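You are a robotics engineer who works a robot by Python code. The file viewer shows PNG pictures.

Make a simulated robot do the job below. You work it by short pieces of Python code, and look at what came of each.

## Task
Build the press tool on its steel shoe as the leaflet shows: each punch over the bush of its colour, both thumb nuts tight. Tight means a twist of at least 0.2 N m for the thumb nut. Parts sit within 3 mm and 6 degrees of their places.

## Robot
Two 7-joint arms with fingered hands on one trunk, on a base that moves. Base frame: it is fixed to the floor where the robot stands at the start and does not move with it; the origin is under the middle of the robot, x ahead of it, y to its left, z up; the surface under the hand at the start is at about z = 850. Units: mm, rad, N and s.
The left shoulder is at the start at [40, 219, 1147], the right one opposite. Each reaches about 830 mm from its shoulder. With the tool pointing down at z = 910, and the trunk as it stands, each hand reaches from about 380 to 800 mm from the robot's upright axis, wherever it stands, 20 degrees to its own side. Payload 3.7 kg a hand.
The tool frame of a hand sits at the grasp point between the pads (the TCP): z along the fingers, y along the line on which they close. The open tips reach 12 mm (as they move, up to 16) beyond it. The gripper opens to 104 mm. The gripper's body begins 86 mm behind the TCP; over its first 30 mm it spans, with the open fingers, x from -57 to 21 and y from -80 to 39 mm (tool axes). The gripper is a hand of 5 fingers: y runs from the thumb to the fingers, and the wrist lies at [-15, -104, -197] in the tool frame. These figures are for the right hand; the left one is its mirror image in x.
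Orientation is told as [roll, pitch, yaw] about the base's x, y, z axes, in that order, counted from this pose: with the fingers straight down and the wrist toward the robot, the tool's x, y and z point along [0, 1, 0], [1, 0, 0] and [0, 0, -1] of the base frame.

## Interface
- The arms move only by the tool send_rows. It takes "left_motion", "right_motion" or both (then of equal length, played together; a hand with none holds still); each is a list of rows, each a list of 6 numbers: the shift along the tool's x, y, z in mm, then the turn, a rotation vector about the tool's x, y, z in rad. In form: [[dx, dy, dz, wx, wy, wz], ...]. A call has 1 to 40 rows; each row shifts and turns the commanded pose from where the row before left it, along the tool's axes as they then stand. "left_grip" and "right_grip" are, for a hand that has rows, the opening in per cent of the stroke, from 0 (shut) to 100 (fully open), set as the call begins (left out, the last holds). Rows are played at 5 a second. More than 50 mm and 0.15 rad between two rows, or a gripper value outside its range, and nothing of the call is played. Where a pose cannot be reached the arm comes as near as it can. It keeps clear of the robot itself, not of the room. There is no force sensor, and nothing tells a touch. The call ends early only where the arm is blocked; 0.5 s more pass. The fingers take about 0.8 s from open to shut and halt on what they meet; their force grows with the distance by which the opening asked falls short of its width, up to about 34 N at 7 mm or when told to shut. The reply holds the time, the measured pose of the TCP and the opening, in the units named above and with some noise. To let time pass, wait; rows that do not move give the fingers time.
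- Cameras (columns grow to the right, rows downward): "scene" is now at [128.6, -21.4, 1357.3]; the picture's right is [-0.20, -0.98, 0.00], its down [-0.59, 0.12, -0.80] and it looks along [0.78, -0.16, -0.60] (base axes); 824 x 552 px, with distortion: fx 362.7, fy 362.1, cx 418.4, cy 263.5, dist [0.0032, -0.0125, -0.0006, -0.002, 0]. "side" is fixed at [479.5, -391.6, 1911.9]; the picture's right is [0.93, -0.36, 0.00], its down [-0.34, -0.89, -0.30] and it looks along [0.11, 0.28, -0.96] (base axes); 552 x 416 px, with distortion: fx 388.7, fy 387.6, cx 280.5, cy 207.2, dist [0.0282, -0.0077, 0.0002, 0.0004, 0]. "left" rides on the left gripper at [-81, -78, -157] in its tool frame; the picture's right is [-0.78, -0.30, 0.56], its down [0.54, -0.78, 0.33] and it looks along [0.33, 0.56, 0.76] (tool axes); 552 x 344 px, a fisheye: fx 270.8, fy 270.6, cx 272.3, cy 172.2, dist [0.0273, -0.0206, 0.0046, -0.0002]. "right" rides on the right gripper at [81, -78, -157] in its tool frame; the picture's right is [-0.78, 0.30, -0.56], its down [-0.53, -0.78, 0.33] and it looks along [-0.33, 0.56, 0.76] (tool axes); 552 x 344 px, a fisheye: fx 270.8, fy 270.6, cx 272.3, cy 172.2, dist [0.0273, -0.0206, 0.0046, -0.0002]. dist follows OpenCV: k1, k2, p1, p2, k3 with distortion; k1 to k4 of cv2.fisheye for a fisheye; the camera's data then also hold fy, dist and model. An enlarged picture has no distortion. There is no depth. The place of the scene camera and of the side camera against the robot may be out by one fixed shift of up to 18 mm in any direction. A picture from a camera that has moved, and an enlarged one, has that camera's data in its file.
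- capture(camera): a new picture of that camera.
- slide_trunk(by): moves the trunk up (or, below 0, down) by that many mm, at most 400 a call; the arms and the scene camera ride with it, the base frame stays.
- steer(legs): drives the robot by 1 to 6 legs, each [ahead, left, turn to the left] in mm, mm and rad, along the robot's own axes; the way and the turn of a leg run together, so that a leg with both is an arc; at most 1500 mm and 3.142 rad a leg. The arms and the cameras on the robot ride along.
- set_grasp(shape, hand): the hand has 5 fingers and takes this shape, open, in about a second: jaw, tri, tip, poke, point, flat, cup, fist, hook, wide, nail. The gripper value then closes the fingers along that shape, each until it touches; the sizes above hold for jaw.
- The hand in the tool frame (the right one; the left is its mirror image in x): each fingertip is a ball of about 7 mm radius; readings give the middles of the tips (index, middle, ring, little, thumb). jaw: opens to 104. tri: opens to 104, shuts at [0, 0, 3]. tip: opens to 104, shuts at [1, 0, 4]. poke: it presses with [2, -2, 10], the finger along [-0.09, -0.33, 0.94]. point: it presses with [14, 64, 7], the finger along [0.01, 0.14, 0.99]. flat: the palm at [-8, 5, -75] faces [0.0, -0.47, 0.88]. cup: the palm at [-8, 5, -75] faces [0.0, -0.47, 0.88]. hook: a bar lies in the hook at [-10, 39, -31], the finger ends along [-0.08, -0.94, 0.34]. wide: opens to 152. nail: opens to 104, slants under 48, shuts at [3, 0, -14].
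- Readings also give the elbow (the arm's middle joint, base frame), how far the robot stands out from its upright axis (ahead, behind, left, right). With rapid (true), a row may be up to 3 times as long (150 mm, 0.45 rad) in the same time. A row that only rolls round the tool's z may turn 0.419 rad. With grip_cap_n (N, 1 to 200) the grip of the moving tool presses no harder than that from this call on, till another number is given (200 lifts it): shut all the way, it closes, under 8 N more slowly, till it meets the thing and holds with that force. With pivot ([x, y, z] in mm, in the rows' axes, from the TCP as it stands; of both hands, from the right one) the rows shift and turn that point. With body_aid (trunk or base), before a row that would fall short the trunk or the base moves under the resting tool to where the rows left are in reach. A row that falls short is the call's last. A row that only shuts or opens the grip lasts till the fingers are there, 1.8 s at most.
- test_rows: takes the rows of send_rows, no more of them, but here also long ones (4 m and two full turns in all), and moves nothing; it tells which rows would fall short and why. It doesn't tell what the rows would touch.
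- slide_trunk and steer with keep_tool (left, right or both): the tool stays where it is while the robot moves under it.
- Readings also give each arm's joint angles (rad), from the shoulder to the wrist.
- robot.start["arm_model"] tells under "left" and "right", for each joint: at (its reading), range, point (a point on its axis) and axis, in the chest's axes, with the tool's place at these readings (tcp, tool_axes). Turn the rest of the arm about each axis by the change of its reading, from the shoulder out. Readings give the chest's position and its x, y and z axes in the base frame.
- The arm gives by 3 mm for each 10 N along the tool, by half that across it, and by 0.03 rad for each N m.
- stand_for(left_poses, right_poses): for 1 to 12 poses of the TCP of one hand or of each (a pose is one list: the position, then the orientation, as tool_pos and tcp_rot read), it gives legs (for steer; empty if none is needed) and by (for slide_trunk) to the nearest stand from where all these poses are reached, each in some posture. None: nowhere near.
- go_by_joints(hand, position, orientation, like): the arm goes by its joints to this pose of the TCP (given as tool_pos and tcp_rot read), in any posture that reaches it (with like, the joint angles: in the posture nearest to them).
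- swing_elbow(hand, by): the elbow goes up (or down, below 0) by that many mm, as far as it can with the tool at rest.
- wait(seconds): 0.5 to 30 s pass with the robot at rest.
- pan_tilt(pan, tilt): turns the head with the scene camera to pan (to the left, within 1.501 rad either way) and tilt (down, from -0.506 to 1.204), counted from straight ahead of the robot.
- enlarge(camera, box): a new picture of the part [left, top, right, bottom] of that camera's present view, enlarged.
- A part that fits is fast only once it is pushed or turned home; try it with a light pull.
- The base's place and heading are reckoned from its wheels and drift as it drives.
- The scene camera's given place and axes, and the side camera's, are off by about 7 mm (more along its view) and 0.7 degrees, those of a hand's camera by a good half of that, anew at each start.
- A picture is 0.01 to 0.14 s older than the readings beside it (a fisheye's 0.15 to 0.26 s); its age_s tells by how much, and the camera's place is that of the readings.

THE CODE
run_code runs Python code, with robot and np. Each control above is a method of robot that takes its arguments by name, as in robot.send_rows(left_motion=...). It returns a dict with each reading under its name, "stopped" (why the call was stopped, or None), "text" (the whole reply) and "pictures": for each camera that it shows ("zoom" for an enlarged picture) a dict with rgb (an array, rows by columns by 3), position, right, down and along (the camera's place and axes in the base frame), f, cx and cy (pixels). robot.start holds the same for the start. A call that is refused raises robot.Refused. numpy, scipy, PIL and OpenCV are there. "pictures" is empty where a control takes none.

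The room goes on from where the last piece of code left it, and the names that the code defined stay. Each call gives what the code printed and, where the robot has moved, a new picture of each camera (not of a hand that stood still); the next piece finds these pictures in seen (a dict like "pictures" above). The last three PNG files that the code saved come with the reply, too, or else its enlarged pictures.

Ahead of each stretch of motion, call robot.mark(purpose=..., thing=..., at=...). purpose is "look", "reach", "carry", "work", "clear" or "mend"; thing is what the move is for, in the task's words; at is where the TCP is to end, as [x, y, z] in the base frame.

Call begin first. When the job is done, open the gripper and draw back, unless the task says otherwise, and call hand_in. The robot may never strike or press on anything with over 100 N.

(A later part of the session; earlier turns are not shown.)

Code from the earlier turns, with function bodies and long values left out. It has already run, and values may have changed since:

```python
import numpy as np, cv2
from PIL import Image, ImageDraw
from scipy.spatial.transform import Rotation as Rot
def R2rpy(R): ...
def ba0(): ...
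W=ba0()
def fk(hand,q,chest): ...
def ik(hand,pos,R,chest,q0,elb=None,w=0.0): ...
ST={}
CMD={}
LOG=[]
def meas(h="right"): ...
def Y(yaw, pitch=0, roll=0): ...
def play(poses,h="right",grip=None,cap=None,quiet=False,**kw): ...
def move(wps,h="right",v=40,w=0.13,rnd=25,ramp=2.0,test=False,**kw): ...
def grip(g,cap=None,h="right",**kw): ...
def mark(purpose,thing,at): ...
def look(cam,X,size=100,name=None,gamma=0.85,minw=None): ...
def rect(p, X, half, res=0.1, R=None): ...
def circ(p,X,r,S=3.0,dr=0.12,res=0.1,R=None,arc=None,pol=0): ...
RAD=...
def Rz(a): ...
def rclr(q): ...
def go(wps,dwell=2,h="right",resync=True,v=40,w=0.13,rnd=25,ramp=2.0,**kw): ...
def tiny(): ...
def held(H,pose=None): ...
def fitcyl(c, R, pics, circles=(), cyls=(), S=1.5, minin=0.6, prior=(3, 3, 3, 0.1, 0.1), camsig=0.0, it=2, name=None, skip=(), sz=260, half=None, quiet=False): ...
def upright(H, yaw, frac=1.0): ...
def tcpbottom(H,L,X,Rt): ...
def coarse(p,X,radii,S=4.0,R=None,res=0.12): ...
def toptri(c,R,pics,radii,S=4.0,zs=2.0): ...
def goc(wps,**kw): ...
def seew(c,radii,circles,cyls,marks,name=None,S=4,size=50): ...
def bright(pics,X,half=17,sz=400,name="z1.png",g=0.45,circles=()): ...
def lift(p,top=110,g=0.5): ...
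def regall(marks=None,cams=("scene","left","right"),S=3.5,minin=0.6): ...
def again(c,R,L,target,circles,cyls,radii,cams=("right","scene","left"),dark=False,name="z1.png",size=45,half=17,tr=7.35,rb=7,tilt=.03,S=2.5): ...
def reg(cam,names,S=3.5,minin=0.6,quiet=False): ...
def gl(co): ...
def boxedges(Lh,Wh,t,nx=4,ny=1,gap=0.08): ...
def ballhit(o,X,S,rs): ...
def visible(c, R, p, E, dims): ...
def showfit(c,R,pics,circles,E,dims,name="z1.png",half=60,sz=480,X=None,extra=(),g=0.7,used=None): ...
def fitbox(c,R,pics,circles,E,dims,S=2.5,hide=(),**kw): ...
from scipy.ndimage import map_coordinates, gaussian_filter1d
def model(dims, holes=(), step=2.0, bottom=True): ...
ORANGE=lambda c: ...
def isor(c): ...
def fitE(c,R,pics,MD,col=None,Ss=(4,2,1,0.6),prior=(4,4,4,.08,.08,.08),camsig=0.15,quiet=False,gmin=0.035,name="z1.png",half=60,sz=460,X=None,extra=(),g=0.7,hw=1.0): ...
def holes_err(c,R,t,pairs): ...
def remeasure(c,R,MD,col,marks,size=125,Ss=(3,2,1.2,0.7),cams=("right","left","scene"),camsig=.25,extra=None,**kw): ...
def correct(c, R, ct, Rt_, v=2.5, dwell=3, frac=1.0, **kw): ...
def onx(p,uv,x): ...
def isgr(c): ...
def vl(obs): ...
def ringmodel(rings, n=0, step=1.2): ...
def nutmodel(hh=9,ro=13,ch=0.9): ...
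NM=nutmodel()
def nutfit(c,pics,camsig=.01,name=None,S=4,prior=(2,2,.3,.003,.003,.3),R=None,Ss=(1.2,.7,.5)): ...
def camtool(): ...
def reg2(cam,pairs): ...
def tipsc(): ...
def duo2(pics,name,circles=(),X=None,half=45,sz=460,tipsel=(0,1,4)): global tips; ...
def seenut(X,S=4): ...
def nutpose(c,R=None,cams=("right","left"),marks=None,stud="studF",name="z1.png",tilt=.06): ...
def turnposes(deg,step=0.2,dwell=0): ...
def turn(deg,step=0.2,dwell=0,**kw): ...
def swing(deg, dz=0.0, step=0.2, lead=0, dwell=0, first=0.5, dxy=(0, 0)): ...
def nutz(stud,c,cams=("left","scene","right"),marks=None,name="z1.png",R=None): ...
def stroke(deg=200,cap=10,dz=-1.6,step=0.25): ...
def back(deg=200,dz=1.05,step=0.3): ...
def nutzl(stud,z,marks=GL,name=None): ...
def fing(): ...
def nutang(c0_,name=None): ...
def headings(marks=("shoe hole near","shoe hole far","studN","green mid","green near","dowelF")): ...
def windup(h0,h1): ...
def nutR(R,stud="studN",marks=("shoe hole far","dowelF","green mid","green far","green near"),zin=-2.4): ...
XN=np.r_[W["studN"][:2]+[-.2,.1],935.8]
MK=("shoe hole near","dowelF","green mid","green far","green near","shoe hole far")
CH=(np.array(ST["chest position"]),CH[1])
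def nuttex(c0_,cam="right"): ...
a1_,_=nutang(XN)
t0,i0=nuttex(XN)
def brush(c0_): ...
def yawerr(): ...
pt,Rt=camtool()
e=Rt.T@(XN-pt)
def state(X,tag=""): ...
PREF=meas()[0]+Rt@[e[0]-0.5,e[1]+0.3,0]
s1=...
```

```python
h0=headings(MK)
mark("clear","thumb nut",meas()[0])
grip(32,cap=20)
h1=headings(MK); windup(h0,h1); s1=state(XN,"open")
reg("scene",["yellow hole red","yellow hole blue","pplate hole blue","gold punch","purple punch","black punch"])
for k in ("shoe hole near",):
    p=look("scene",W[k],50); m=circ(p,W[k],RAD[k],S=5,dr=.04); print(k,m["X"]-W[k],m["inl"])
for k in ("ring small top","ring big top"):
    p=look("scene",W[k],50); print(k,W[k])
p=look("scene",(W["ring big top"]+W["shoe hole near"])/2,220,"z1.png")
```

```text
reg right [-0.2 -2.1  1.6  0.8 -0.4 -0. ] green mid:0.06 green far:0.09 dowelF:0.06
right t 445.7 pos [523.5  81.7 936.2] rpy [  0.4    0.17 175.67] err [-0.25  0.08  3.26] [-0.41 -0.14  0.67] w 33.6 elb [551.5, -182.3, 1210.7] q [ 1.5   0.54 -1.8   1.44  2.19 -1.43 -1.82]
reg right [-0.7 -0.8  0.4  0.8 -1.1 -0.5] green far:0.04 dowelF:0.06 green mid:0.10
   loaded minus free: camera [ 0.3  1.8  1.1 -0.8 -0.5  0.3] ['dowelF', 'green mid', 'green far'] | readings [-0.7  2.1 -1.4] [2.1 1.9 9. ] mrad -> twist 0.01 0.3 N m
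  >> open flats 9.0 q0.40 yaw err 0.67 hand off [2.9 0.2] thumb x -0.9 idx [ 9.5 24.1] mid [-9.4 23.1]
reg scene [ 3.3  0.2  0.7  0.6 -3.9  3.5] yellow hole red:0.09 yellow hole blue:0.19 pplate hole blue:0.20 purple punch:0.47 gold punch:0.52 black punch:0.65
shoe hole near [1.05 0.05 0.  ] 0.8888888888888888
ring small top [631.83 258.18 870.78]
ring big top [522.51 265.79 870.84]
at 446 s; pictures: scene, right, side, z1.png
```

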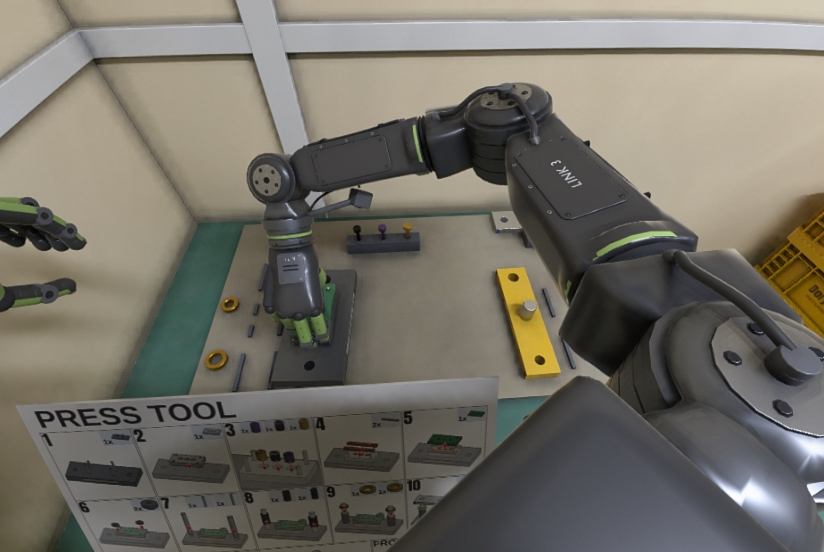

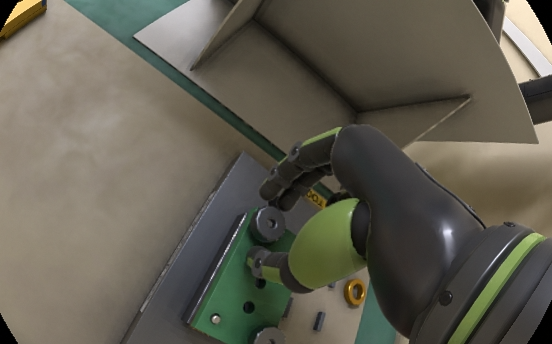

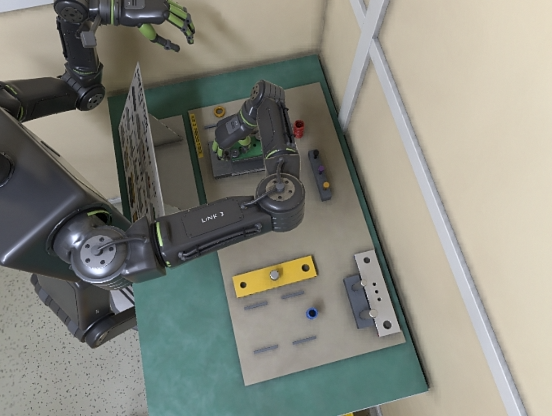

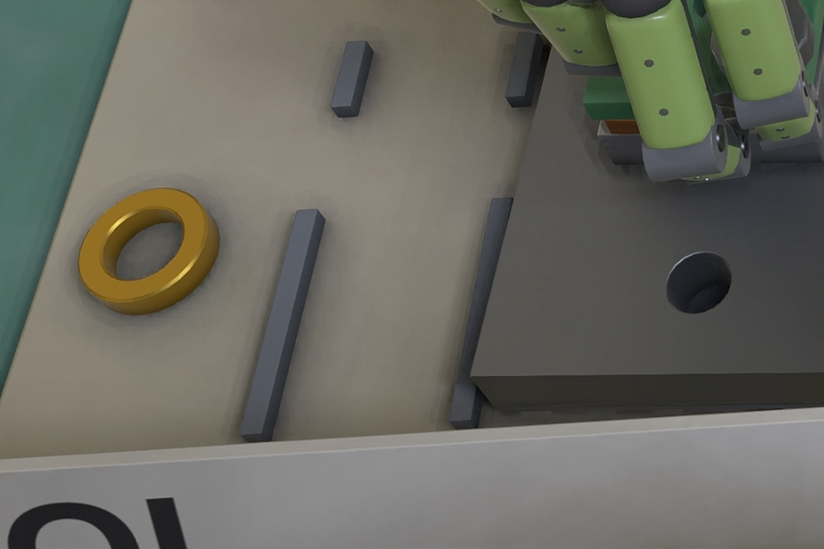

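```python
tiny()
print(type(LOG),len(LOG),type(LOG[-1])); 
print(LOG[-1] if not isinstance(LOG[-1],dict) else {k:v for k,v in LOG[-1].items() if k.startswith("right") or k in("clock","chest axes","chest position")})
```

```text
<class 'list'> 210 <class 'dict'>
{'clock': 445.7, 'right_tool_pos': [523.5, 81.7, 936.2], 'right_tcp_rot': [0.007, 0.003, 3.066], 'right_grip_width': 33.6, 'right_shape': 'tri', 'right_fingertips': [[9.5, 24.1, 3.7], [-9.4, 23.1, 4.1], [-24.3, -7.5, -58.2], [-36.7, -9.4, -63.7], [-0.9, -24.2, 3.1]], 'right_joint angles': [1.501, 0.539, -1.799, 1.442, 2.185, -1.428, -1.82], 'right_elbow': [551.5, -182.3, 1210.7], "right joints allow a turn about the tool's z of": [1.396, -1.745], 'chest position': [103.7, -1.3, 1235.5], 'chest axes': [[0.8934, 0.4493, -0.0029], [-0.4493, 0.8934, 0.0002], [0.0027, 0.0012, 1.0]]}
at 446 s; pictures: t.png
```

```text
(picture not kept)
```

```python
tiny()
for L_ in LOG:
    if 309<L_["clock"]<334 or L_["clock"]>413:
        ax=np.array(L_["chest axes"]); ch_=(np.array(L_["chest position"]),np.arctan2(ax[0,1],ax[0,0]))
        p_,R_,_=fk("right",np.array(L_["right_joint angles"]),ch_); yw=np.degrees(R2rpy(R_))
        rd=np.degrees(L_["right_tcp_rot"]); cmdy=None
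        print(L_["clock"],"w",L_["right_grip_width"],"read yaw %.2f"%rd[2],"fk yaw %.2f"%yw[2],"fk rp",yw[:2].round(2),"fk pos",p_.round(1),"read",L_["right_tool_pos"],"th",L_["right_fingertips"][4][0])
```

```text
309.2 w 19.4 read yaw 5.27 fk yaw 5.24 fk rp [ 0.34 -0.11] fk pos [600.1 104.1 936.5] read [603.9, 106.3, 934.3] th -2.2
312.4 w 34.3 read yaw -155.39 fk yaw -155.25 fk rp [0.09 0.2 ] fk pos [603.6 106.1 937. ] read [604.4, 106.3, 935.2] th -0.3
314.6 w 20.2 read yaw 159.97 fk yaw 159.86 fk rp [0.04 0.44] fk pos [605.  104.2 936.3] read [605.7, 105.6, 933.0] th -2.9
316.7 w 21.1 read yaw 84.91 fk yaw 85.04 fk rp [-0.03 -0.24] fk pos [599.9 105.9 934.9] read [602.4, 105.7, 934.7] th 5.3
318.5 w 34.5 read yaw 134.70 fk yaw 134.67 fk rp [-0.26  0.15] fk pos [605.3 106.8 936.9] read [606.3, 106.5, 934.7] th 0.7
319.8 w 15.9 read yaw 134.65 fk yaw 134.57 fk rp [-0.31  0.11] fk pos [606.1 105.8 935.8] read [606.5, 106.3, 933.6] th 0.6
321.3 w 15.1 read yaw 114.76 fk yaw 114.69 fk rp [-0.66 -0.01] fk pos [607.7 106.7 935.8] read [607.9, 108.4, 933.7] th -2.9
322.8 w 15.0 read yaw 94.94 fk yaw 94.94 fk rp [-0.68 -0.38] fk pos [609.  106.7 937.6] read [611.3, 106.7, 932.6] th -2.9
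324.1 w 35.4 read yaw 94.65 fk yaw 94.66 fk rp [-0.34 -0.15] fk pos [605.5 106.6 938. ] read [606.3, 107.1, 934.2] th 0.0
325.5 w 34.9 read yaw 124.56 fk yaw 124.53 fk rp [-0.38 -0.19] fk pos [603.8 105.6 936.4] read [604.9, 105.9, 932.9] th 0.0
326.8 w 13.0 read yaw 124.56 fk yaw 124.49 fk rp [-0.4 -0.3] fk pos [603.8 106.1 936.2] read [605.1, 105.7, 932.2] th -1.3
328.5 w 15.0 read yaw 99.92 fk yaw 99.90 fk rp [-0.1 -0. ] fk pos [602.7 105.1 934.9] read [604.8, 104.1, 933.1] th -1.3
329.9 w 13.9 read yaw 75.23 fk yaw 75.19 fk rp [ 0.21 -0.42] fk pos [602.1 106.1 935.3] read [602.4, 106.4, 933.0] th -3.0
331.6 w 7.6 read yaw 49.96 fk yaw 49.95 fk rp [ 0.41 -0.95] fk pos [600.5 113.2 937.6] read [603.0, 113.0, 934.6] th 12.8
333.4 w 35.2 read yaw 49.62 fk yaw 49.59 fk rp [-0.31 -0.58] fk pos [604.8 105.5 937.1] read [604.8, 106.2, 934.4] th 0.1
414.2 w 33.6 read yaw -137.40 fk yaw -137.36 fk rp [0.34 0.14] fk pos [521.5  84.5 936.8] read [522.0, 85.4, 934.3] th 0.3
415.7 w 19.1 read yaw -137.57 fk yaw -137.73 fk rp [0.36 0.18] fk pos [521.8  85.1 936.8] read [521.6, 85.9, 933.9] th -0.4
417.2 w 18.4 read yaw 177.79 fk yaw 177.65 fk rp [0.25 0.62] fk pos [523.1  82.8 935.7] read [522.8, 84.3, 934.8] th -0.6
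419.1 w 12.6 read yaw 155.16 fk yaw 155.26 fk rp [-0.66  0.72] fk pos [524.5  87.9 937.9] read [524.1, 85.5, 934.1] th -2.6
420.8 w 11.0 read yaw 133.33 fk yaw 133.39 fk rp [-1.    0.14] fk pos [526.5  86.3 938.3] read [527.7, 86.3, 933.9] th 1.5
422.1 w 32.5 read yaw 133.67 fk yaw 133.61 fk rp [-0.22  0.19] fk pos [520.4  83.6 936.4] read [521.5, 84.3, 933.4] th 0.3
423.9 w 33.4 read yaw 173.32 fk yaw 173.27 fk rp [0.03 0.49] fk pos [523.5  82.  935.8] read [523.5, 82.5, 934.2] th 0.3
425.2 w 20.5 read yaw 173.15 fk yaw 173.11 fk rp [0.01 0.51] fk pos [523.6  82.3 935.8] read [523.4, 82.1, 933.9] th -0.4
426.7 w 18.8 read yaw 151.20 fk yaw 151.29 fk rp [-0.08  0.45] fk pos [521.8  81.1 936.8] read [522.0, 81.4, 932.7] th -2.1
428.0 w 19.1 read yaw 129.49 fk yaw 129.53 fk rp [0.05 0.31] fk pos [521.9  80.9 935.6] read [521.5, 80.9, 932.8] th -0.3
429.1 w 19.3 read yaw 107.54 fk yaw 107.58 fk rp [0.11 0.19] fk pos [520.9  80.2 934.5] read [521.8, 82.4, 934.0] th -0.3
430.6 w 16.1 read yaw 85.83 fk yaw 85.71 fk rp [ 0.13 -0.16] fk pos [516.3  83.5 937.6] read [517.7, 84.3, 933.5] th 9.3
433.1 w 34.9 read yaw -157.51 fk yaw -157.72 fk rp [0.14 0.34] fk pos [523.7  83.1 937.5] read [523.6, 84.1, 934.2] th 0.1
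434.4 w 17.7 read yaw -157.51 fk yaw -157.55 fk rp [0.21 0.28] fk pos [522.9  83.6 937.7] read [523.1, 85.4, 933.8] th -1.4
435.8 w 17.0 read yaw -177.39 fk yaw -177.48 fk rp [0.19 0.47] fk pos [524.1  82.  937.4] read [522.7, 82.2, 935.8] th -1.7
436.9 w 16.9 read yaw 162.89 fk yaw 162.82 fk rp [0.36 0.38] fk pos [523.   80.  936.8] read [523.2, 81.0, 934.3] th -3.1
438.4 w 11.8 read yaw 142.55 fk yaw 142.67 fk rp [ 0.56 -0.05] fk pos [515.   80.4 934.6] read [517.3, 80.5, 933.2] th 12.5
439.9 w 39.5 read yaw 142.04 fk yaw 142.13 fk rp [ 1.21 -0.37] fk pos [502.4  81.6 937.4] read [505.8, 83.0, 937.9] th 6.6
441.6 w 32.2 read yaw -162.55 fk yaw -162.51 fk rp [0.34 0.25] fk pos [522.5  85.2 938.2] read [524.3, 85.3, 935.1] th -0.1
442.9 w 13.8 read yaw -162.66 fk yaw -162.64 fk rp [0.28 0.1 ] fk pos [520.8  86.2 936.6] read [522.4, 87.1, 935.2] th -0.2
444.4 w 15.0 read yaw 176.18 fk yaw 176.07 fk rp [0.17 0.34] fk pos [521.5  83.  938.1] read [522.8, 83.8, 934.8] th -5.8
445.7 w 33.6 read yaw 175.67 fk yaw 175.66 fk rp [0.32 0.47] fk pos [522.5  80.6 936.3] read [523.5, 81.7, 936.2] th -0.9
at 446 s; pictures: t.png
```

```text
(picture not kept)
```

```python
tiny()
mark("work","thumb nut",meas()[0])
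Rn=CMD["right"][1]
play(swing(22,dz=-0.5,step=0.19,dwell=2,dxy=(Rn@[-1.4,0,0])[:2]))
reg("right",list(MK)); pt,Rt=camtool(); e=Rt.T@(XN-pt); print("in hand",e)
PREF=meas()[0]+Rt@[e[0]-0.3,e[1]+0.3,0]
s0=state(XN,"open")
grip(10,cap=200); s1=state(XN,"gripped")
for k in range(2):
    dx=-np.clip(0.6*(s1[2][0]+2.0),-0.6,1.6); Rn=Rz(np.radians(-12))@CMD["right"][1]
    play(swing(-23,step=0.15,dwell=2,dxy=(Rn@[dx,0,0])[:2])); s1=state(XN,f"{k} dx {dx:.1f}")
    if np.linalg.norm(s1[2][:2])>4.5 or not -7<s1[3][4,0]<3: break
```

```text
right t 446.9 pos [523.   83.6 935. ] rpy [   0.34   -0.11 -162.61] err [-0.87  0.59  2.56] [-0.36  0.01  0.39] w 34.1 elb [549.9, -147.6, 1211.8] q [ 1.49  0.42 -1.79  1.35  2.12 -1.63 -2.1 ]
reg right [ 0.8 -2.3  0.5 -0.5  1.1  1.1] green mid:0.04 green far:0.13 dowelF:0.51
in hand [-0.02 -0.16 -2.16]
  >> open flats 8.4 q0.56 yaw err 0.39 hand off [ 0.3 -0.1] thumb x 0.0 idx [ 9.5 24.1] mid [-9.4 23.1]
right t 448.0 pos [523.4  85.1 934.4] rpy [   0.34   -0.11 -162.72] err [-0.47  2.09  1.96] [-0.36  0.01  0.28] w 17.2 elb [549.9, -147.6, 1211.8] q [ 1.49  0.42 -1.79  1.35  2.12 -1.63 -2.09]
  >> gripped flats 9.8 q0.37 yaw err 0.28 hand off [-1. -1.] thumb x -0.6 idx [ 9.4 16. ] mid [-7.5 16. ]
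right t 449.7 pos [523.6  84.1 933.1] rpy [  0.17   0.23 174.98] err [-0.21  0.49  0.66] [-0.19 -0.21  0.98] w 16.1 elb [553.2, -188.3, 1207.1] q [ 1.49  0.54 -1.78  1.44  2.18 -1.43 -1.81]
  >> 0 dx -0.6 flats 8.1 q0.37 yaw err 0.98 hand off [-0.3 -0.8] thumb x -2.0 idx [ 9.4 16. ] mid [-8.4 16. ]
right t 451.1 pos [523.3  84.1 934.3] rpy [  0.34   0.4  152.41] err [-0.83 -0.47  1.86] [-0.49 -0.19  1.41] w 16.1 elb [551.2, -223.9, 1214.4] q [ 1.5   0.67 -1.8   1.57  2.18 -1.18 -1.5 ]
  >> 1 dx -1.0 flats 1.1 q0.43 yaw err 1.41 hand off [-0.5 -0.4] thumb x -4.0 idx [ 8.8 15.1] mid [-9.4 16.1]
at 451 s; pictures: scene, right, side, t.png
```

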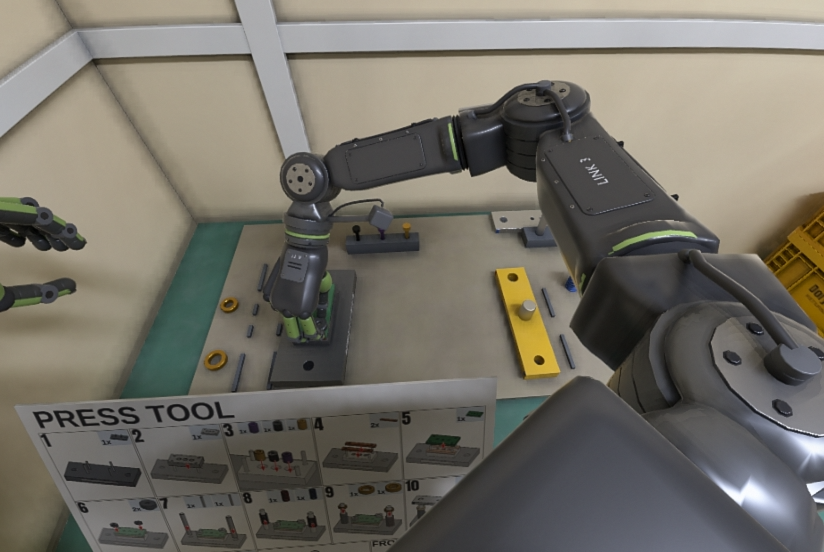

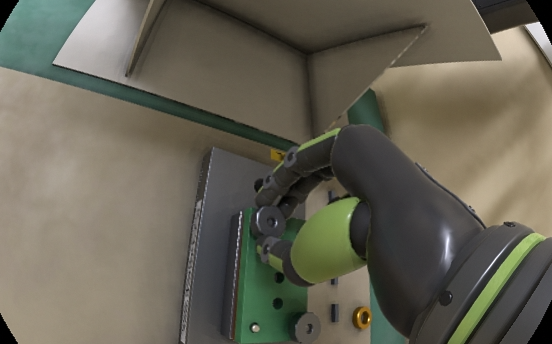

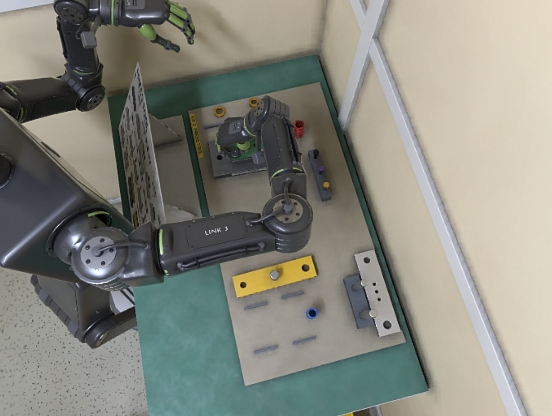

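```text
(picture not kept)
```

```python
mark("clear","thumb nut",meas()[0])
grip(32,cap=20); s1=state(XN,"open")
tiny()
PT=np.array([687.3,-369.0,999.]); PK=np.array([678.6,-438.0,999.]); RP=Y(95)
pa,Ra=meas(); gp=PT-RP@[0,0.5,0]
path=[(pa+[0,-2,34],Ra),(np.array([545,20,1000.]),Y(142)),(np.array([660,-300,1045.]),Y(100)),(gp+[0,0,38],RP),(gp+[0,0,16],RP)]
r=move(path+[(gp+[0,0,-18],RP)],test=True)
qq=np.array(ST["right_joint angles"])
for p_,R_ in path+[(gp+[0,0,-18],RP),(gp+[0,0,40],RP),(np.array([480,110,1050.]),RP),(np.array([480,110,985.]),RP),(np.array([647,80,1050.]),RP),(PK+[0,0,40],RP),(PK+[0,0,-18],RP)]:
    qq,er,_=ik("right",p_,R_,CH,qq); print(p_,qq,round(er,2),rclr(qq))
```

```text
right t 452.4 pos [522.8  84.9 932.6] rpy [  0.17   0.23 151.66] err [-1.33  0.33  0.16] [-0.26 -0.12  0.66] w 35.8 elb [551.2, -223.9, 1214.4] q [ 1.5   0.67 -1.8   1.58  2.17 -1.17 -1.49]
  >> open flats 1.4 q0.34 yaw err 0.66 hand off [-0.9  0.5] thumb x -1.0 idx [ 8.9 23.3] mid [-9.1 24.2]
17 every row is in reach
right fingertips at the last pose, as now bent (base frame): [[679.0, -345.0, 981.0], [697.0, -342.0, 981.0], [716.0, -372.0, 1041.0], [727.0, -371.0, 1048.0], [694.0, -392.0, 983.0]]
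[522.8  82.9 966.6] [ 1.55  0.69 -1.78  1.61  2.2  -1.21 -1.45] 0.0 (92, 159, 936)
[ 545.   20. 1000.] [ 1.62  0.92 -1.77  1.72  2.22 -1.23 -1.38] 0.0 (102, 134, 970)
[ 660. -300. 1045.] [ 1.71  1.55 -1.69  1.32  2.21 -1.54 -1.51] 0.0 (108, 31, 1015)
[ 687.34 -369.5  1037.  ] [ 1.68  1.49 -1.71  0.98  2.23 -1.64 -1.69] 0.0 (108, 4, 1007)
[ 687.34 -369.5  1015.  ] [ 1.63  1.48 -1.74  0.97  2.28 -1.58 -1.73] 0.0 (108, 4, 985)
[ 687.34 -369.5   981.  ] [ 1.55  1.46 -1.78  0.95  2.35 -1.51 -1.8 ] 0.0 (108, 4, 951)
[ 687.34 -369.5  1039.  ] [ 1.68  1.49 -1.7   0.98  2.23 -1.64 -1.68] 0.0 (108, 4, 1009)
[ 480.  110. 1050.] [ 1.56  0.87 -1.53  2.15  1.52 -0.96  0.11] 0.0 (87, 189, 1020)
[480. 110. 985.] [ 1.43  0.86 -1.61  2.13  1.35 -0.86  0.12] 0.0 (46, 191, 955)
[ 647.   80. 1050.] [ 1.46  0.86 -1.38  1.56  1.82 -1.12 -0.55] 0.0 (96, 101, 1020)
[ 678.6 -438.  1039. ] [ 1.39  1.44 -1.33  0.67  2.11 -1.83 -1.88] 0.0 (108, 4, 1009)
[ 678.6 -438.   981. ] [ 1.21  1.42 -1.38  0.63  2.26 -1.71 -1.99] 0.0 (108, 4, 951)
at 452 s; pictures: scene, right, side, t.png
```

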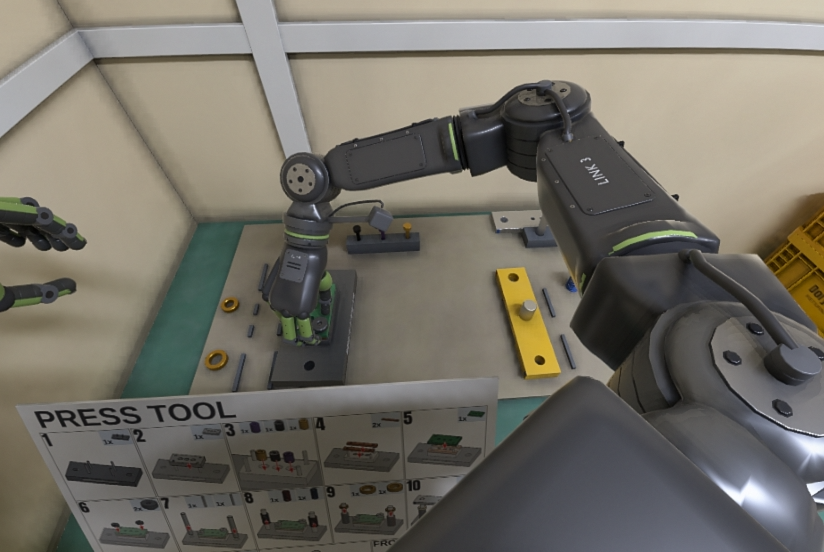

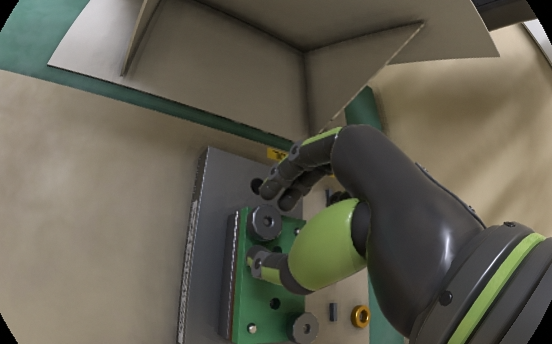

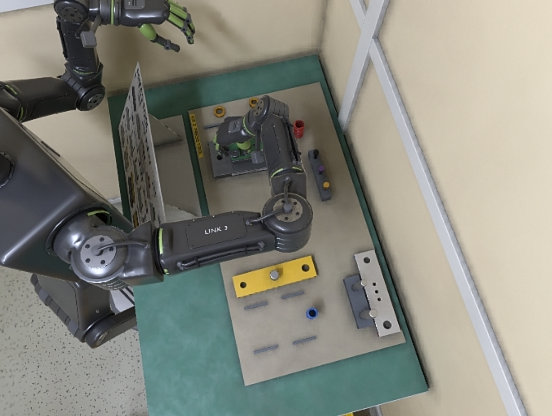

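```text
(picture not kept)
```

```python
RP=Y(70); gp=PT-RP@[0,0.5,0]
mark("clear","thumb nut",pa+[0,0,34])
go([(pa+[0,-2,34],Ra)],v=20,dwell=0)
path=[(np.array([545,20,1000.]),Y(138)),(np.array([650,-290,1045.]),Y(82)),(gp+[0,0,40],RP),(gp+[0,0,18],RP)]
qq=np.array(ST["right_joint angles"]); ok=True
for p_,R_ in path:
    qq,er,_=ik("right",p_,R_,CH,qq); print(p_,qq,round(er,2),rclr(qq))
mark("reach","thin pillar",gp+[0,0,-18])
go(path,v=[38,45,32,12],grip=25,cap=20,dwell=3)
print(np.round(ST["right_fingertips"],1))
look("right",PT-[0,0,50],230,"z1.png"); look("scene",PT-[0,0,50],260,"z2.png")
```

```text
right t 453.7 pos [522.4  83.4 970.2] rpy [  0.17   0.23 151.66] err [-0.4  0.5  3.6] [-0.  0. -0.] w 35.5 elb [546.4, -233.3, 1226.8] q [ 1.55  0.69 -1.76  1.62  2.19 -1.22 -1.43]
[ 545.   20. 1000.] [ 1.61  0.95 -1.76  1.75  2.2  -1.19 -1.31] 0.0 (102, 137, 970)
[ 650. -290. 1045.] [ 1.68  1.68 -1.65  1.54  2.15 -1.32 -1.17] 0.0 (108, 74, 1015)
[ 687.13 -369.47 1039.  ] [ 1.67  1.66 -1.66  1.24  2.16 -1.34 -1.24] 0.0 (108, 40, 1009)
[ 687.13 -369.47 1017.  ] [ 1.64  1.66 -1.71  1.24  2.2  -1.28 -1.29] 0.0 (108, 40, 987)
right t 458.3 pos [ 686.4 -371.1 1015.5] rpy [ 0.11 -0.17 69.67] err [-0.73 -1.63 -1.5 ] [ 0.2   0.05 -0.33] w 24.5 elb [369.7, -469.9, 1224.6] q [ 1.64  1.67 -1.67  1.25  2.19 -1.3  -1.26]
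[[  8.   19.9   3.5]
 [ -8.7  20.2   4. ]
 [-25.   -7.3 -55.5]
 [-36.3  -8.7 -61. ]
 [  0.1 -20.4   3.1]]
at 458 s; pictures: scene, right, side, z1.png, z2.png
```

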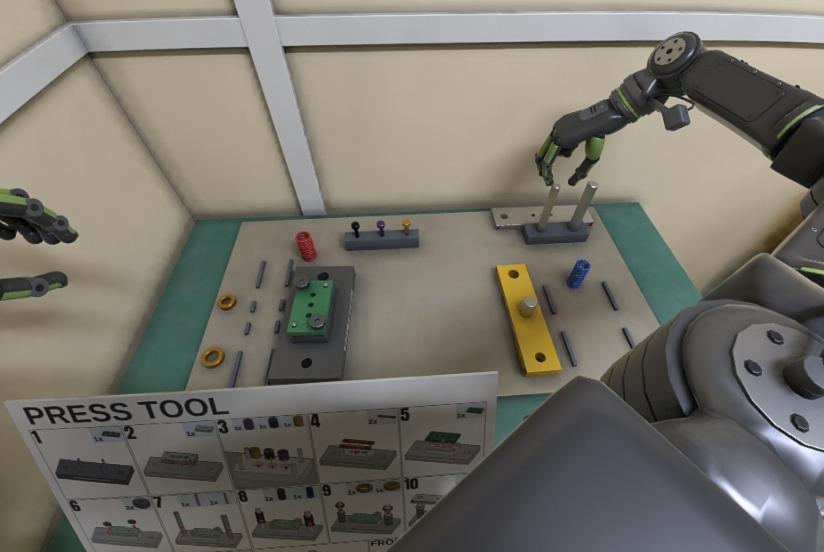

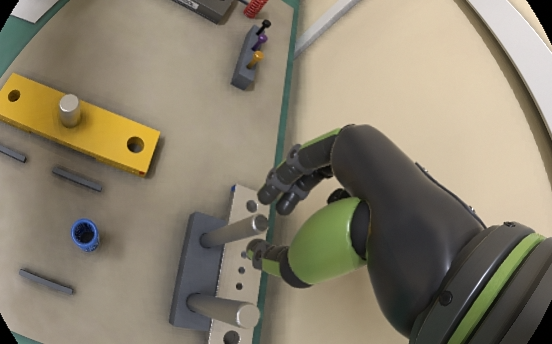

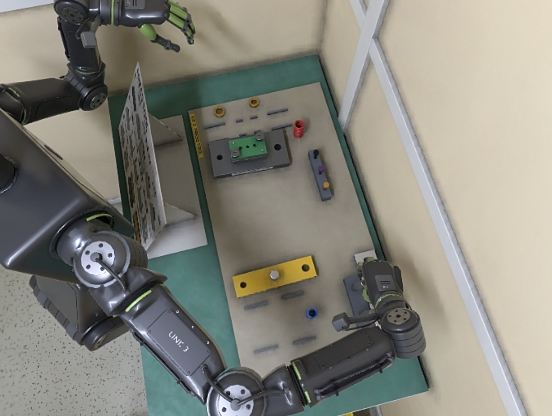

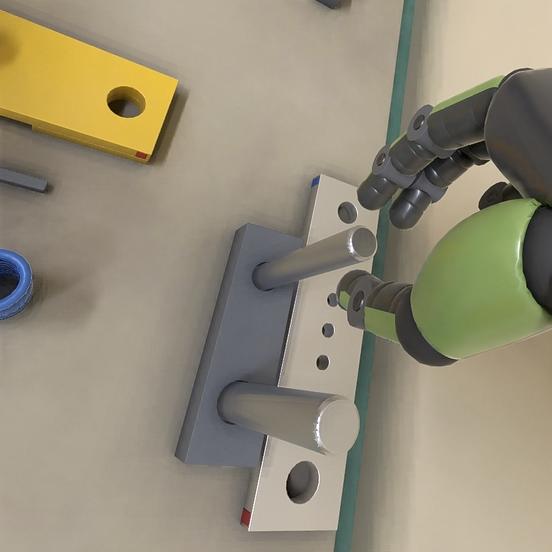

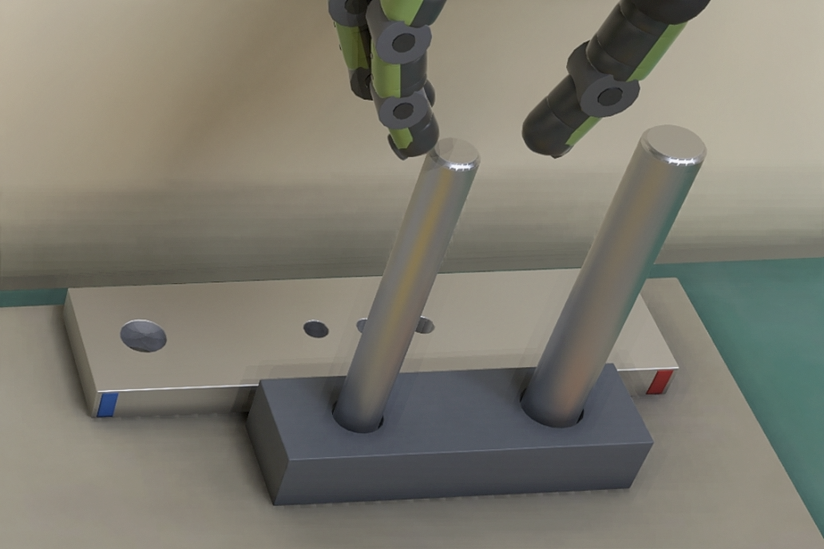

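```python
FM=["yellow hole red","yellow hole blue","pplate hole blue"]
reg("scene",FM+["shoe hole near","shoe hole far"]); reg("right",FM,S=5)
def pilpics(c,L,cams): return [look(cam,c-[0,0,L/2],L+50) for cam in cams]
THC=[(0,6.7)]; THS=[(-108,-85,8),(-85,-60,8),(-60,-35,8),(-35,-18,8),(-18,-3,8)]
pics=pilpics(PT,120,("right","scene"))
X=toptri(PT,np.eye(3),[look(cam,PT,45) for cam in ("right","scene")],[6.7,8],S=3)
c,R=fitcyl(X,np.eye(3),pics,THC,THS,S=1.5,prior=(1,1,1,.03,.03),camsig=.3,name="z1.png",sz=500,half=75)
pt,Rt=camtool(); print("top in hand",Rt.T@(c-pt),"tilt",np.degrees(R[:2,2]))
```

```text
reg scene [0.3 0.6 0.8 0.3 0.1 0.1] yellow hole red:0.05 yellow hole blue:0.10 pplate hole blue:0.05 shoe hole near:0.10 shoe hole far:0.02
reg right [-1.   0.2 -0.6 -0.6  0.  -0.2] yellow hole red:0.04 yellow hole blue:0.02 pplate hole blue:0.02
  top [ 687.43 -368.96  999.29] moved [0.13 0.04 0.29] ['0.40/q3', '0.44/q3']
cyl c [ 687.36 -368.41  999.5 ] axis deg [-0.04 -0.01] sd [0.26 0.13 0.39] [0.08 0.13] 0.c0:0.07(r6.3) 0.s0-:-0.05 0.s1+:-0.01 0.s1-:0.06 0.s2+:0.07 0.s2-:0.07 0.s3+:0.07 0.s3-:0.07 0.s4+:0.04 0.s4-:0.09 1.c0:0.05(r6.5) 1.s0+:0.07 1.s0-:0.10 1.s1+:0.07 1.s1-:-0.01 1.s2+:-0.03 1.s2-:0.03 1.s3+:0.08 1.s3-:0.08 1.s4+:0.08 1.s4-:0.02
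top in hand [-1.21  2.26 13.8 ] tilt [-0.04 -0.01]
at 458 s; pictures: z1.png
```

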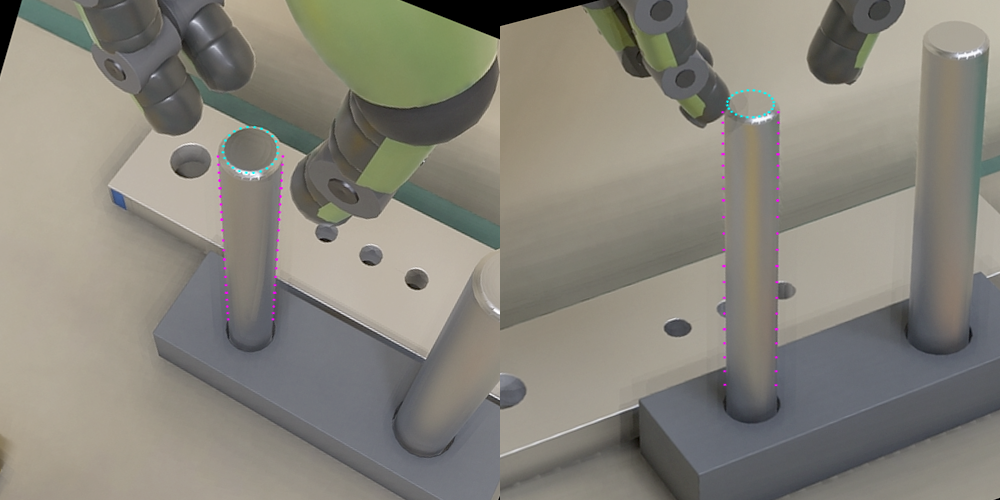

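```python
PT=c.copy(); THC=[(0,6.45)]
d=Rt@np.array([-1.0,1.1,28]); pc,Rc=CMD["right"]
goc([(pc+[d[0],d[1],-6],Rc),(pc+d,Rc)],v=[4,9],ramp=1,rnd=2,dwell=3)
reg("right",FM,S=5); pt,Rt=camtool(); e=Rt.T@(PT-pt); print("in hand",e)
if abs(e[0]+.2)<1.8 and abs(e[1]-1.2)<2:
    grip(3,cap=10); fing()
duo2([look(cam,PT-[0,0,15],90) for cam in ("right","scene")],"z2.png",circles=[(PT,6.45)],X=PT-[0,0,15],half=40)
```

```text
right t 460.0 pos [ 686.9 -369.9  986.3] rpy [ 0.11 -0.17 69.67] err [-1.53 -1.2  -2.7 ] [ 0.2   0.05 -0.33] w 24.5 elb [373.6, -466.3, 1222.1] q [ 1.59  1.65 -1.73  1.24  2.25 -1.22 -1.32]
reg right [-0.6 -0.7 -0.3  1.4  0.1 -2.2] yellow hole red:0.03 yellow hole blue:0.03 pplate hole blue:0.01
in hand [  0.01  -0.04 -15.29]
right t 461.5 pos [ 687.  -369.7  986. ] rpy [ 0.   -0.23 69.79] err [-1.43 -1.   -3.  ] [ 0.22 -0.08 -0.21] w 9.2 elb [373.6, -466.3, 1222.1] q [ 1.59  1.65 -1.73  1.24  2.25 -1.22 -1.32]
   tips [[9.3, 11.1, 3.9], [-8.9, 11.4, 4.3], [1.6, -11.8, 2.0]] skew -3.5
at 462 s; pictures: scene, right, side, z2.png
```

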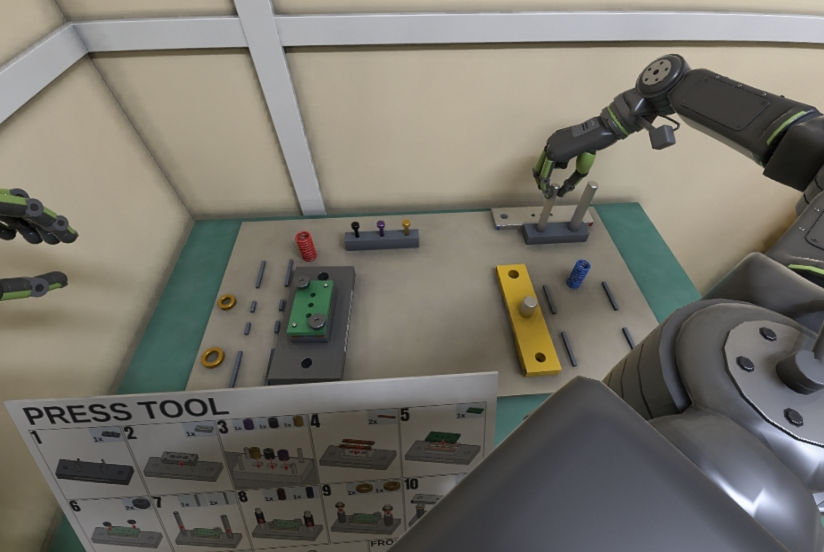

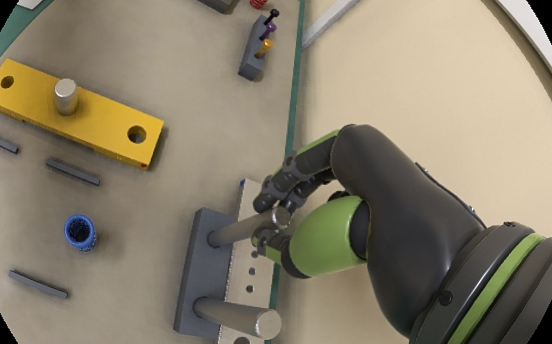

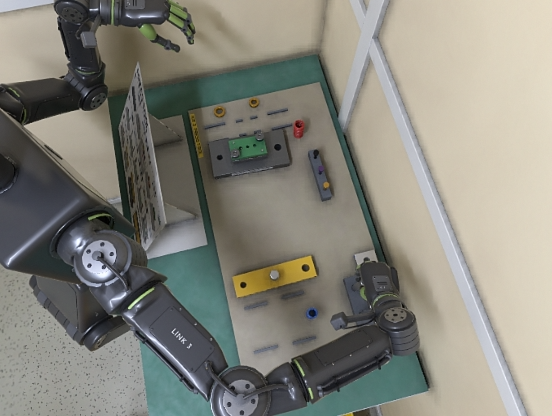

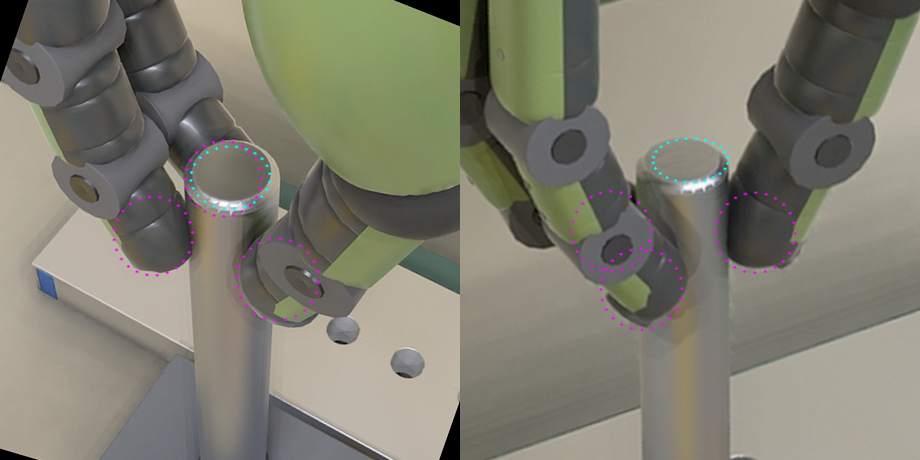

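```python
mark("carry","thin pillar",W["shoe hole near"]+[0,0,130])
pc,Rc=CMD["right"]
goc([(pc+[0,0.5,30],Rc),(pc+[-2,2,58],Rc)],v=[8,14],dwell=3); fing()
reg("scene",FM+["shoe hole near"]); reg("right",FM,S=5)
pt,Rt=camtool(); X=pt+Rt@[0,1,-15]
X=toptri(X,np.eye(3),[look(cam,X,45) for cam in ("right","scene")],[6.45,8],S=3)
pics=pilpics(X,150,("right","scene"))
THS=[(-130,-110,8),(-110,-85,8),(-85,-60,8),(-60,-35,8),(-14,-3,8)]
c,R=fitcyl(X,np.eye(3),pics,THC,THS[2:],S=2.5,prior=(1,1,1,.05,.05),camsig=.3,quiet=True)
c,R=fitcyl(c,R,pics,THC,THS,S=2,prior=(1,1,1,.05,.05),camsig=.3,name="z1.png",sz=500,half=85)
HP=(Rt.T@(c-pt),Rt.T@R); print(HP[0],np.degrees(R[:2,2]))
B=c-140*R[:,2]; bright([look(cam,B,60) for cam in ("right","scene")],B,half=20,sz=400,name="z2.png",g=.7,circles=[(B+1.5*R[:,2],8,R),(B,6.5,R)])
```

```text
right t 463.9 pos [ 685.8 -367.8 1045.9] rpy [ 0.11 -0.29 69.61] err [-0.63 -1.1  -1.1 ] [ 0.31  0.01 -0.39] w 8.0 elb [368.1, -467.2, 1222.7] q [ 1.65  1.67 -1.58  1.27  2.14 -1.37 -1.19]
   tips [[9.3, 11.1, 3.9], [-8.9, 11.4, 4.3], [1.6, -11.8, 2.0]] skew -3.5
reg scene [0.3 0.6 0.9 0.3 0.1 0.1] yellow hole red:0.05 yellow hole blue:0.08 pplate hole blue:0.06 shoe hole near:0.08
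reg right [-0.5 -0.1 -0.6 -0.1  1.4 -1.3] yellow hole red:0.09 yellow hole blue:0.04 pplate hole blue:0.04
  top [ 686.12 -364.22 1056.27] moved [ 0.87  0.12 -1.67] ['0.29/q4', '0.89/q3']
cyl c [ 685.8  -364.35 1057.17] axis deg [1.41 0.95] sd [0.32 0.16 0.46] [0.07 0.12] 0.c0:0.02(r6.5) 0.s0+:0.01 0.s0-:-0.04 0.s1+:-0.02 0.s1-:0.11 0.s2+:0.10 0.s2-:0.05 0.s3+:0.08 0.s3-:0.05 0.s4+:0.54 0.s4-:0.30 1.s0+:0.02 1.s0-:0.07 1.s1+:0.41 1.s1-:0.04 1.s2+:0.09 1.s2-:0.11 1.s3+:0.02 1.s3-:0.08 1.s4+:0.36 1.s4-:0.09
[ -0.52   1.18 -14.23] [1.41 0.95]
at 464 s; pictures: scene, right, side, z1.png, z2.png
```

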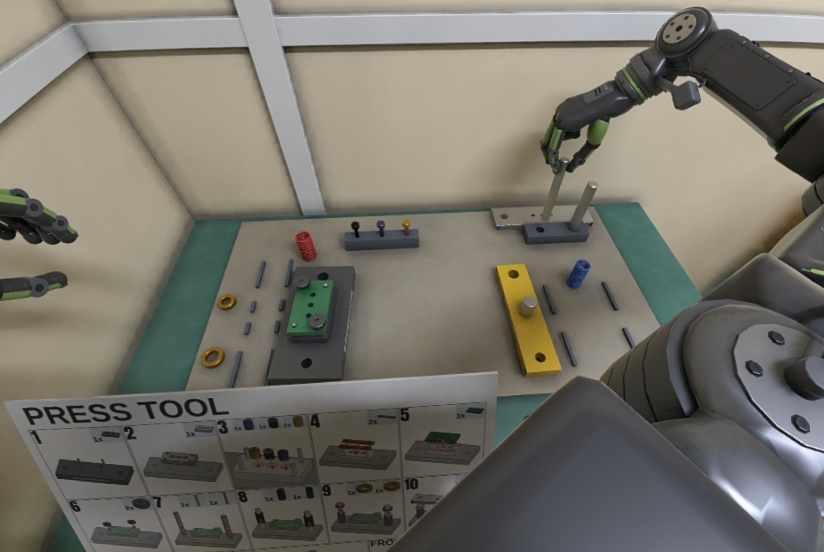

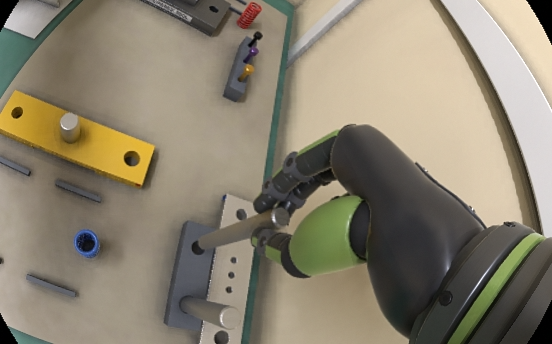

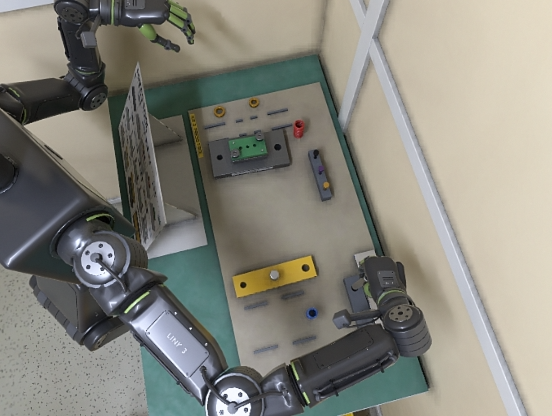

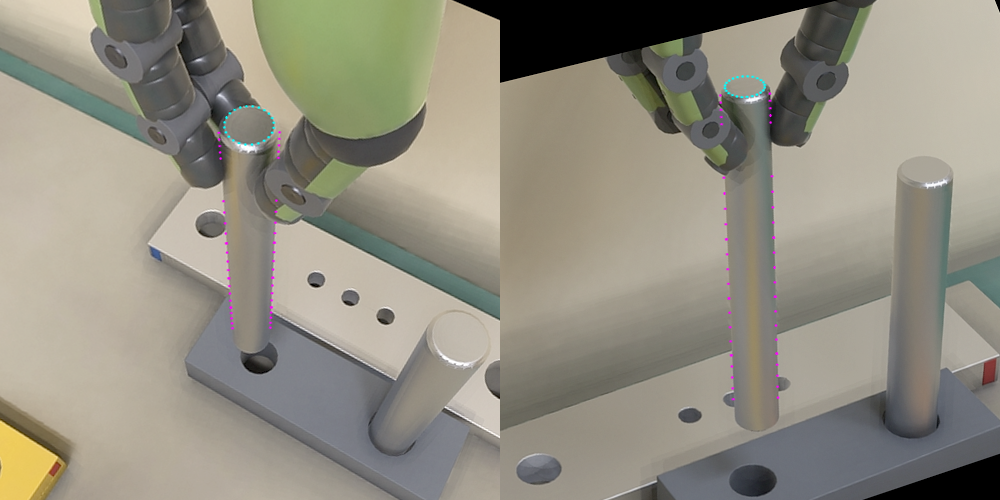

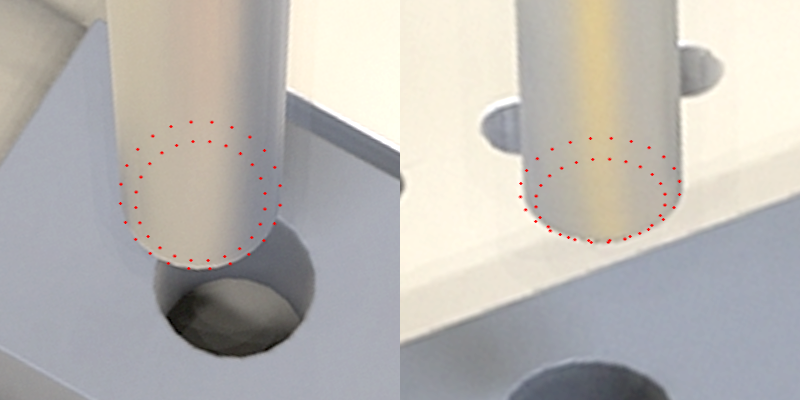

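```python
HN_=W["shoe hole near"]; R1=upright(HP,88); p1=tcpbottom(HP,140,HN_+[0,0,8],R1)-[0,0,0.5]
pa,Ra=meas()
path=[(np.array([655,-320,1072.]),Y(72)),(p1+[15,-110,40],R1),(p1+[0,-8,26],R1),(p1+[0,0,12],R1),(p1,R1)]
r=move(path,test=True); qq=np.array(ST["right_joint angles"])
for p_,R_ in path+[(p1-[0,0,33],R1)]:
    qq,er,_=ik("right",p_,R_,CH,qq); print(p_,qq,round(er,2),rclr(qq))
mark("carry","thin pillar",p1-[0,0,33])
go(path,v=[28,40,28,12,6],dwell=3)
for nm,k in (("nutF","studF"),("nutN","studN")): W[nm]=np.r_[W[k][:2]+[-.2,.1],935.4]
PM=["shoe hole far","dowelN","dowelF","green mid","green near","green far"]
def pilpose(c,R,L,r_,target,marks=PM,cams=("right","scene","left"),name="z1.png",upto=None,S=2.0):
    regall(marks,cams=cams); upto=upto or L-3
    X=toptri(c,R,[look(cam,c,45) for cam in cams[:1]],[r_-1.55,r_],S=3,zs=.5)
    pics=[look(cam,X-R[:,2]*L/2,L+50) for cam in cams]; zz=np.linspace(-upto,-35,5); cy=[(a_,b_,r_) for a_,b_ in zip(zz[:-1],zz[1:])]
    c,R=fitcyl(X,R,pics,[(0,r_-1.55)],cy[2:],S=S+.5,prior=(1,1,1,.04,.04),camsig=.3,quiet=True)
    c,R=fitcyl(c,R,pics,[(0,r_-1.55)],cy,S=S,prior=(1,1,1,.04,.04),camsig=.3,quiet=True)
    c,R=fitcyl(c,R,pics,[(0,r_-1.55)],cy,S=0.8,prior=(1,1,1,.04,.04),camsig=.3,quiet=True)
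    b=c-L*R[:,2]; print("  top",c,"bottom minus target",b-target,"tilt",np.degrees(R[:2,2]))
    if name:
        B=b if b[2]>target[2] else c-R[:,2]*(c[2]-target[2])/R[2,2]
        bright([look(cam,B,60) for cam in cams],B+[0,0,2],half=22,sz=400,name=name,g=.7,circles=[(B+1.5*R[:,2],r_,R),(target,r_+.45)])
    return c,R,b
reg("right",PM); c,R=held(HP,camtool())
c,R,b=pilpose(c,R,140,8,HN_)
```

```text
16 every row is in reach
right fingertips at the last pose, as now bent (base frame): [[472.0, 121.0, 1011.0], [490.0, 121.0, 1012.0], [504.0, 102.0, 1080.0], [516.0, 100.0, 1087.0], [480.0, 99.0, 1012.0]]
[ 655. -320. 1072.] [ 1.66  1.73 -1.54  1.52  2.1  -1.35 -1.04] 0.0 (108, 80, 1042)
[ 494.54   -0.4  1057.55] [ 1.6   1.3  -1.55  2.34  1.62 -0.93 -0.04] 0.0 (99, 247, 1030)
[ 479.54  101.6  1043.55] [ 1.57  0.92 -1.56  2.24  1.36 -0.93  0.32] 0.0 (71, 193, 1016)
[ 479.54  109.6  1029.55] [ 1.54  0.89 -1.58  2.22  1.31 -0.91  0.34] 0.0 (60, 191, 1002)
[ 479.54  109.6  1017.55] [ 1.51  0.89 -1.6   2.22  1.27 -0.89  0.34] 0.0 (51, 191, 990)
[479.54 109.6  984.55] [ 1.44  0.88 -1.64  2.2   1.17 -0.84  0.35] 0.0 (32, 192, 957)
right t 468.8 pos [ 477.9  110.  1013.8] rpy [-1.15 -1.49 88.12] err [-1.64  0.4  -3.75] [-0.2  -0.16  0.1 ] w 8.0 elb [532.3, -291.0, 1222.6] q [ 1.55  0.89 -1.61  2.23  1.29 -0.9   0.35]
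reg right [ 0.7 -0.5  1.6  1.8 -0.  -1.1] green mid:0.07 green near:0.11 green far:0.10 shoe hole far:0.02 dowelF:0.10
reg right [ 0.7 -0.5  1.6  1.8 -0.  -1.1] green mid:0.07 green near:0.11 green far:0.09 shoe hole far:0.02 dowelF:0.10
reg scene [ 0.3  0.  -0.3  0.1  0.8 -0.2] green mid:0.06 green near:0.07 dowelF:0.75 green far:0.08
reg left [ 1.1 -0.5  3.5  0.9  4.2  1.4] dowelN:0.12 dowelF:0.11
  top [ 479.36  112.58 1027.67] moved [0.61 0.05 0.01] ['0.00/q4']
  top [ 479.91  113.05 1026.97] bottom minus target [-0.16  1.59  2.66] tilt [0.09 0.45]
at 469 s; pictures: scene, right, side, z1.png
```

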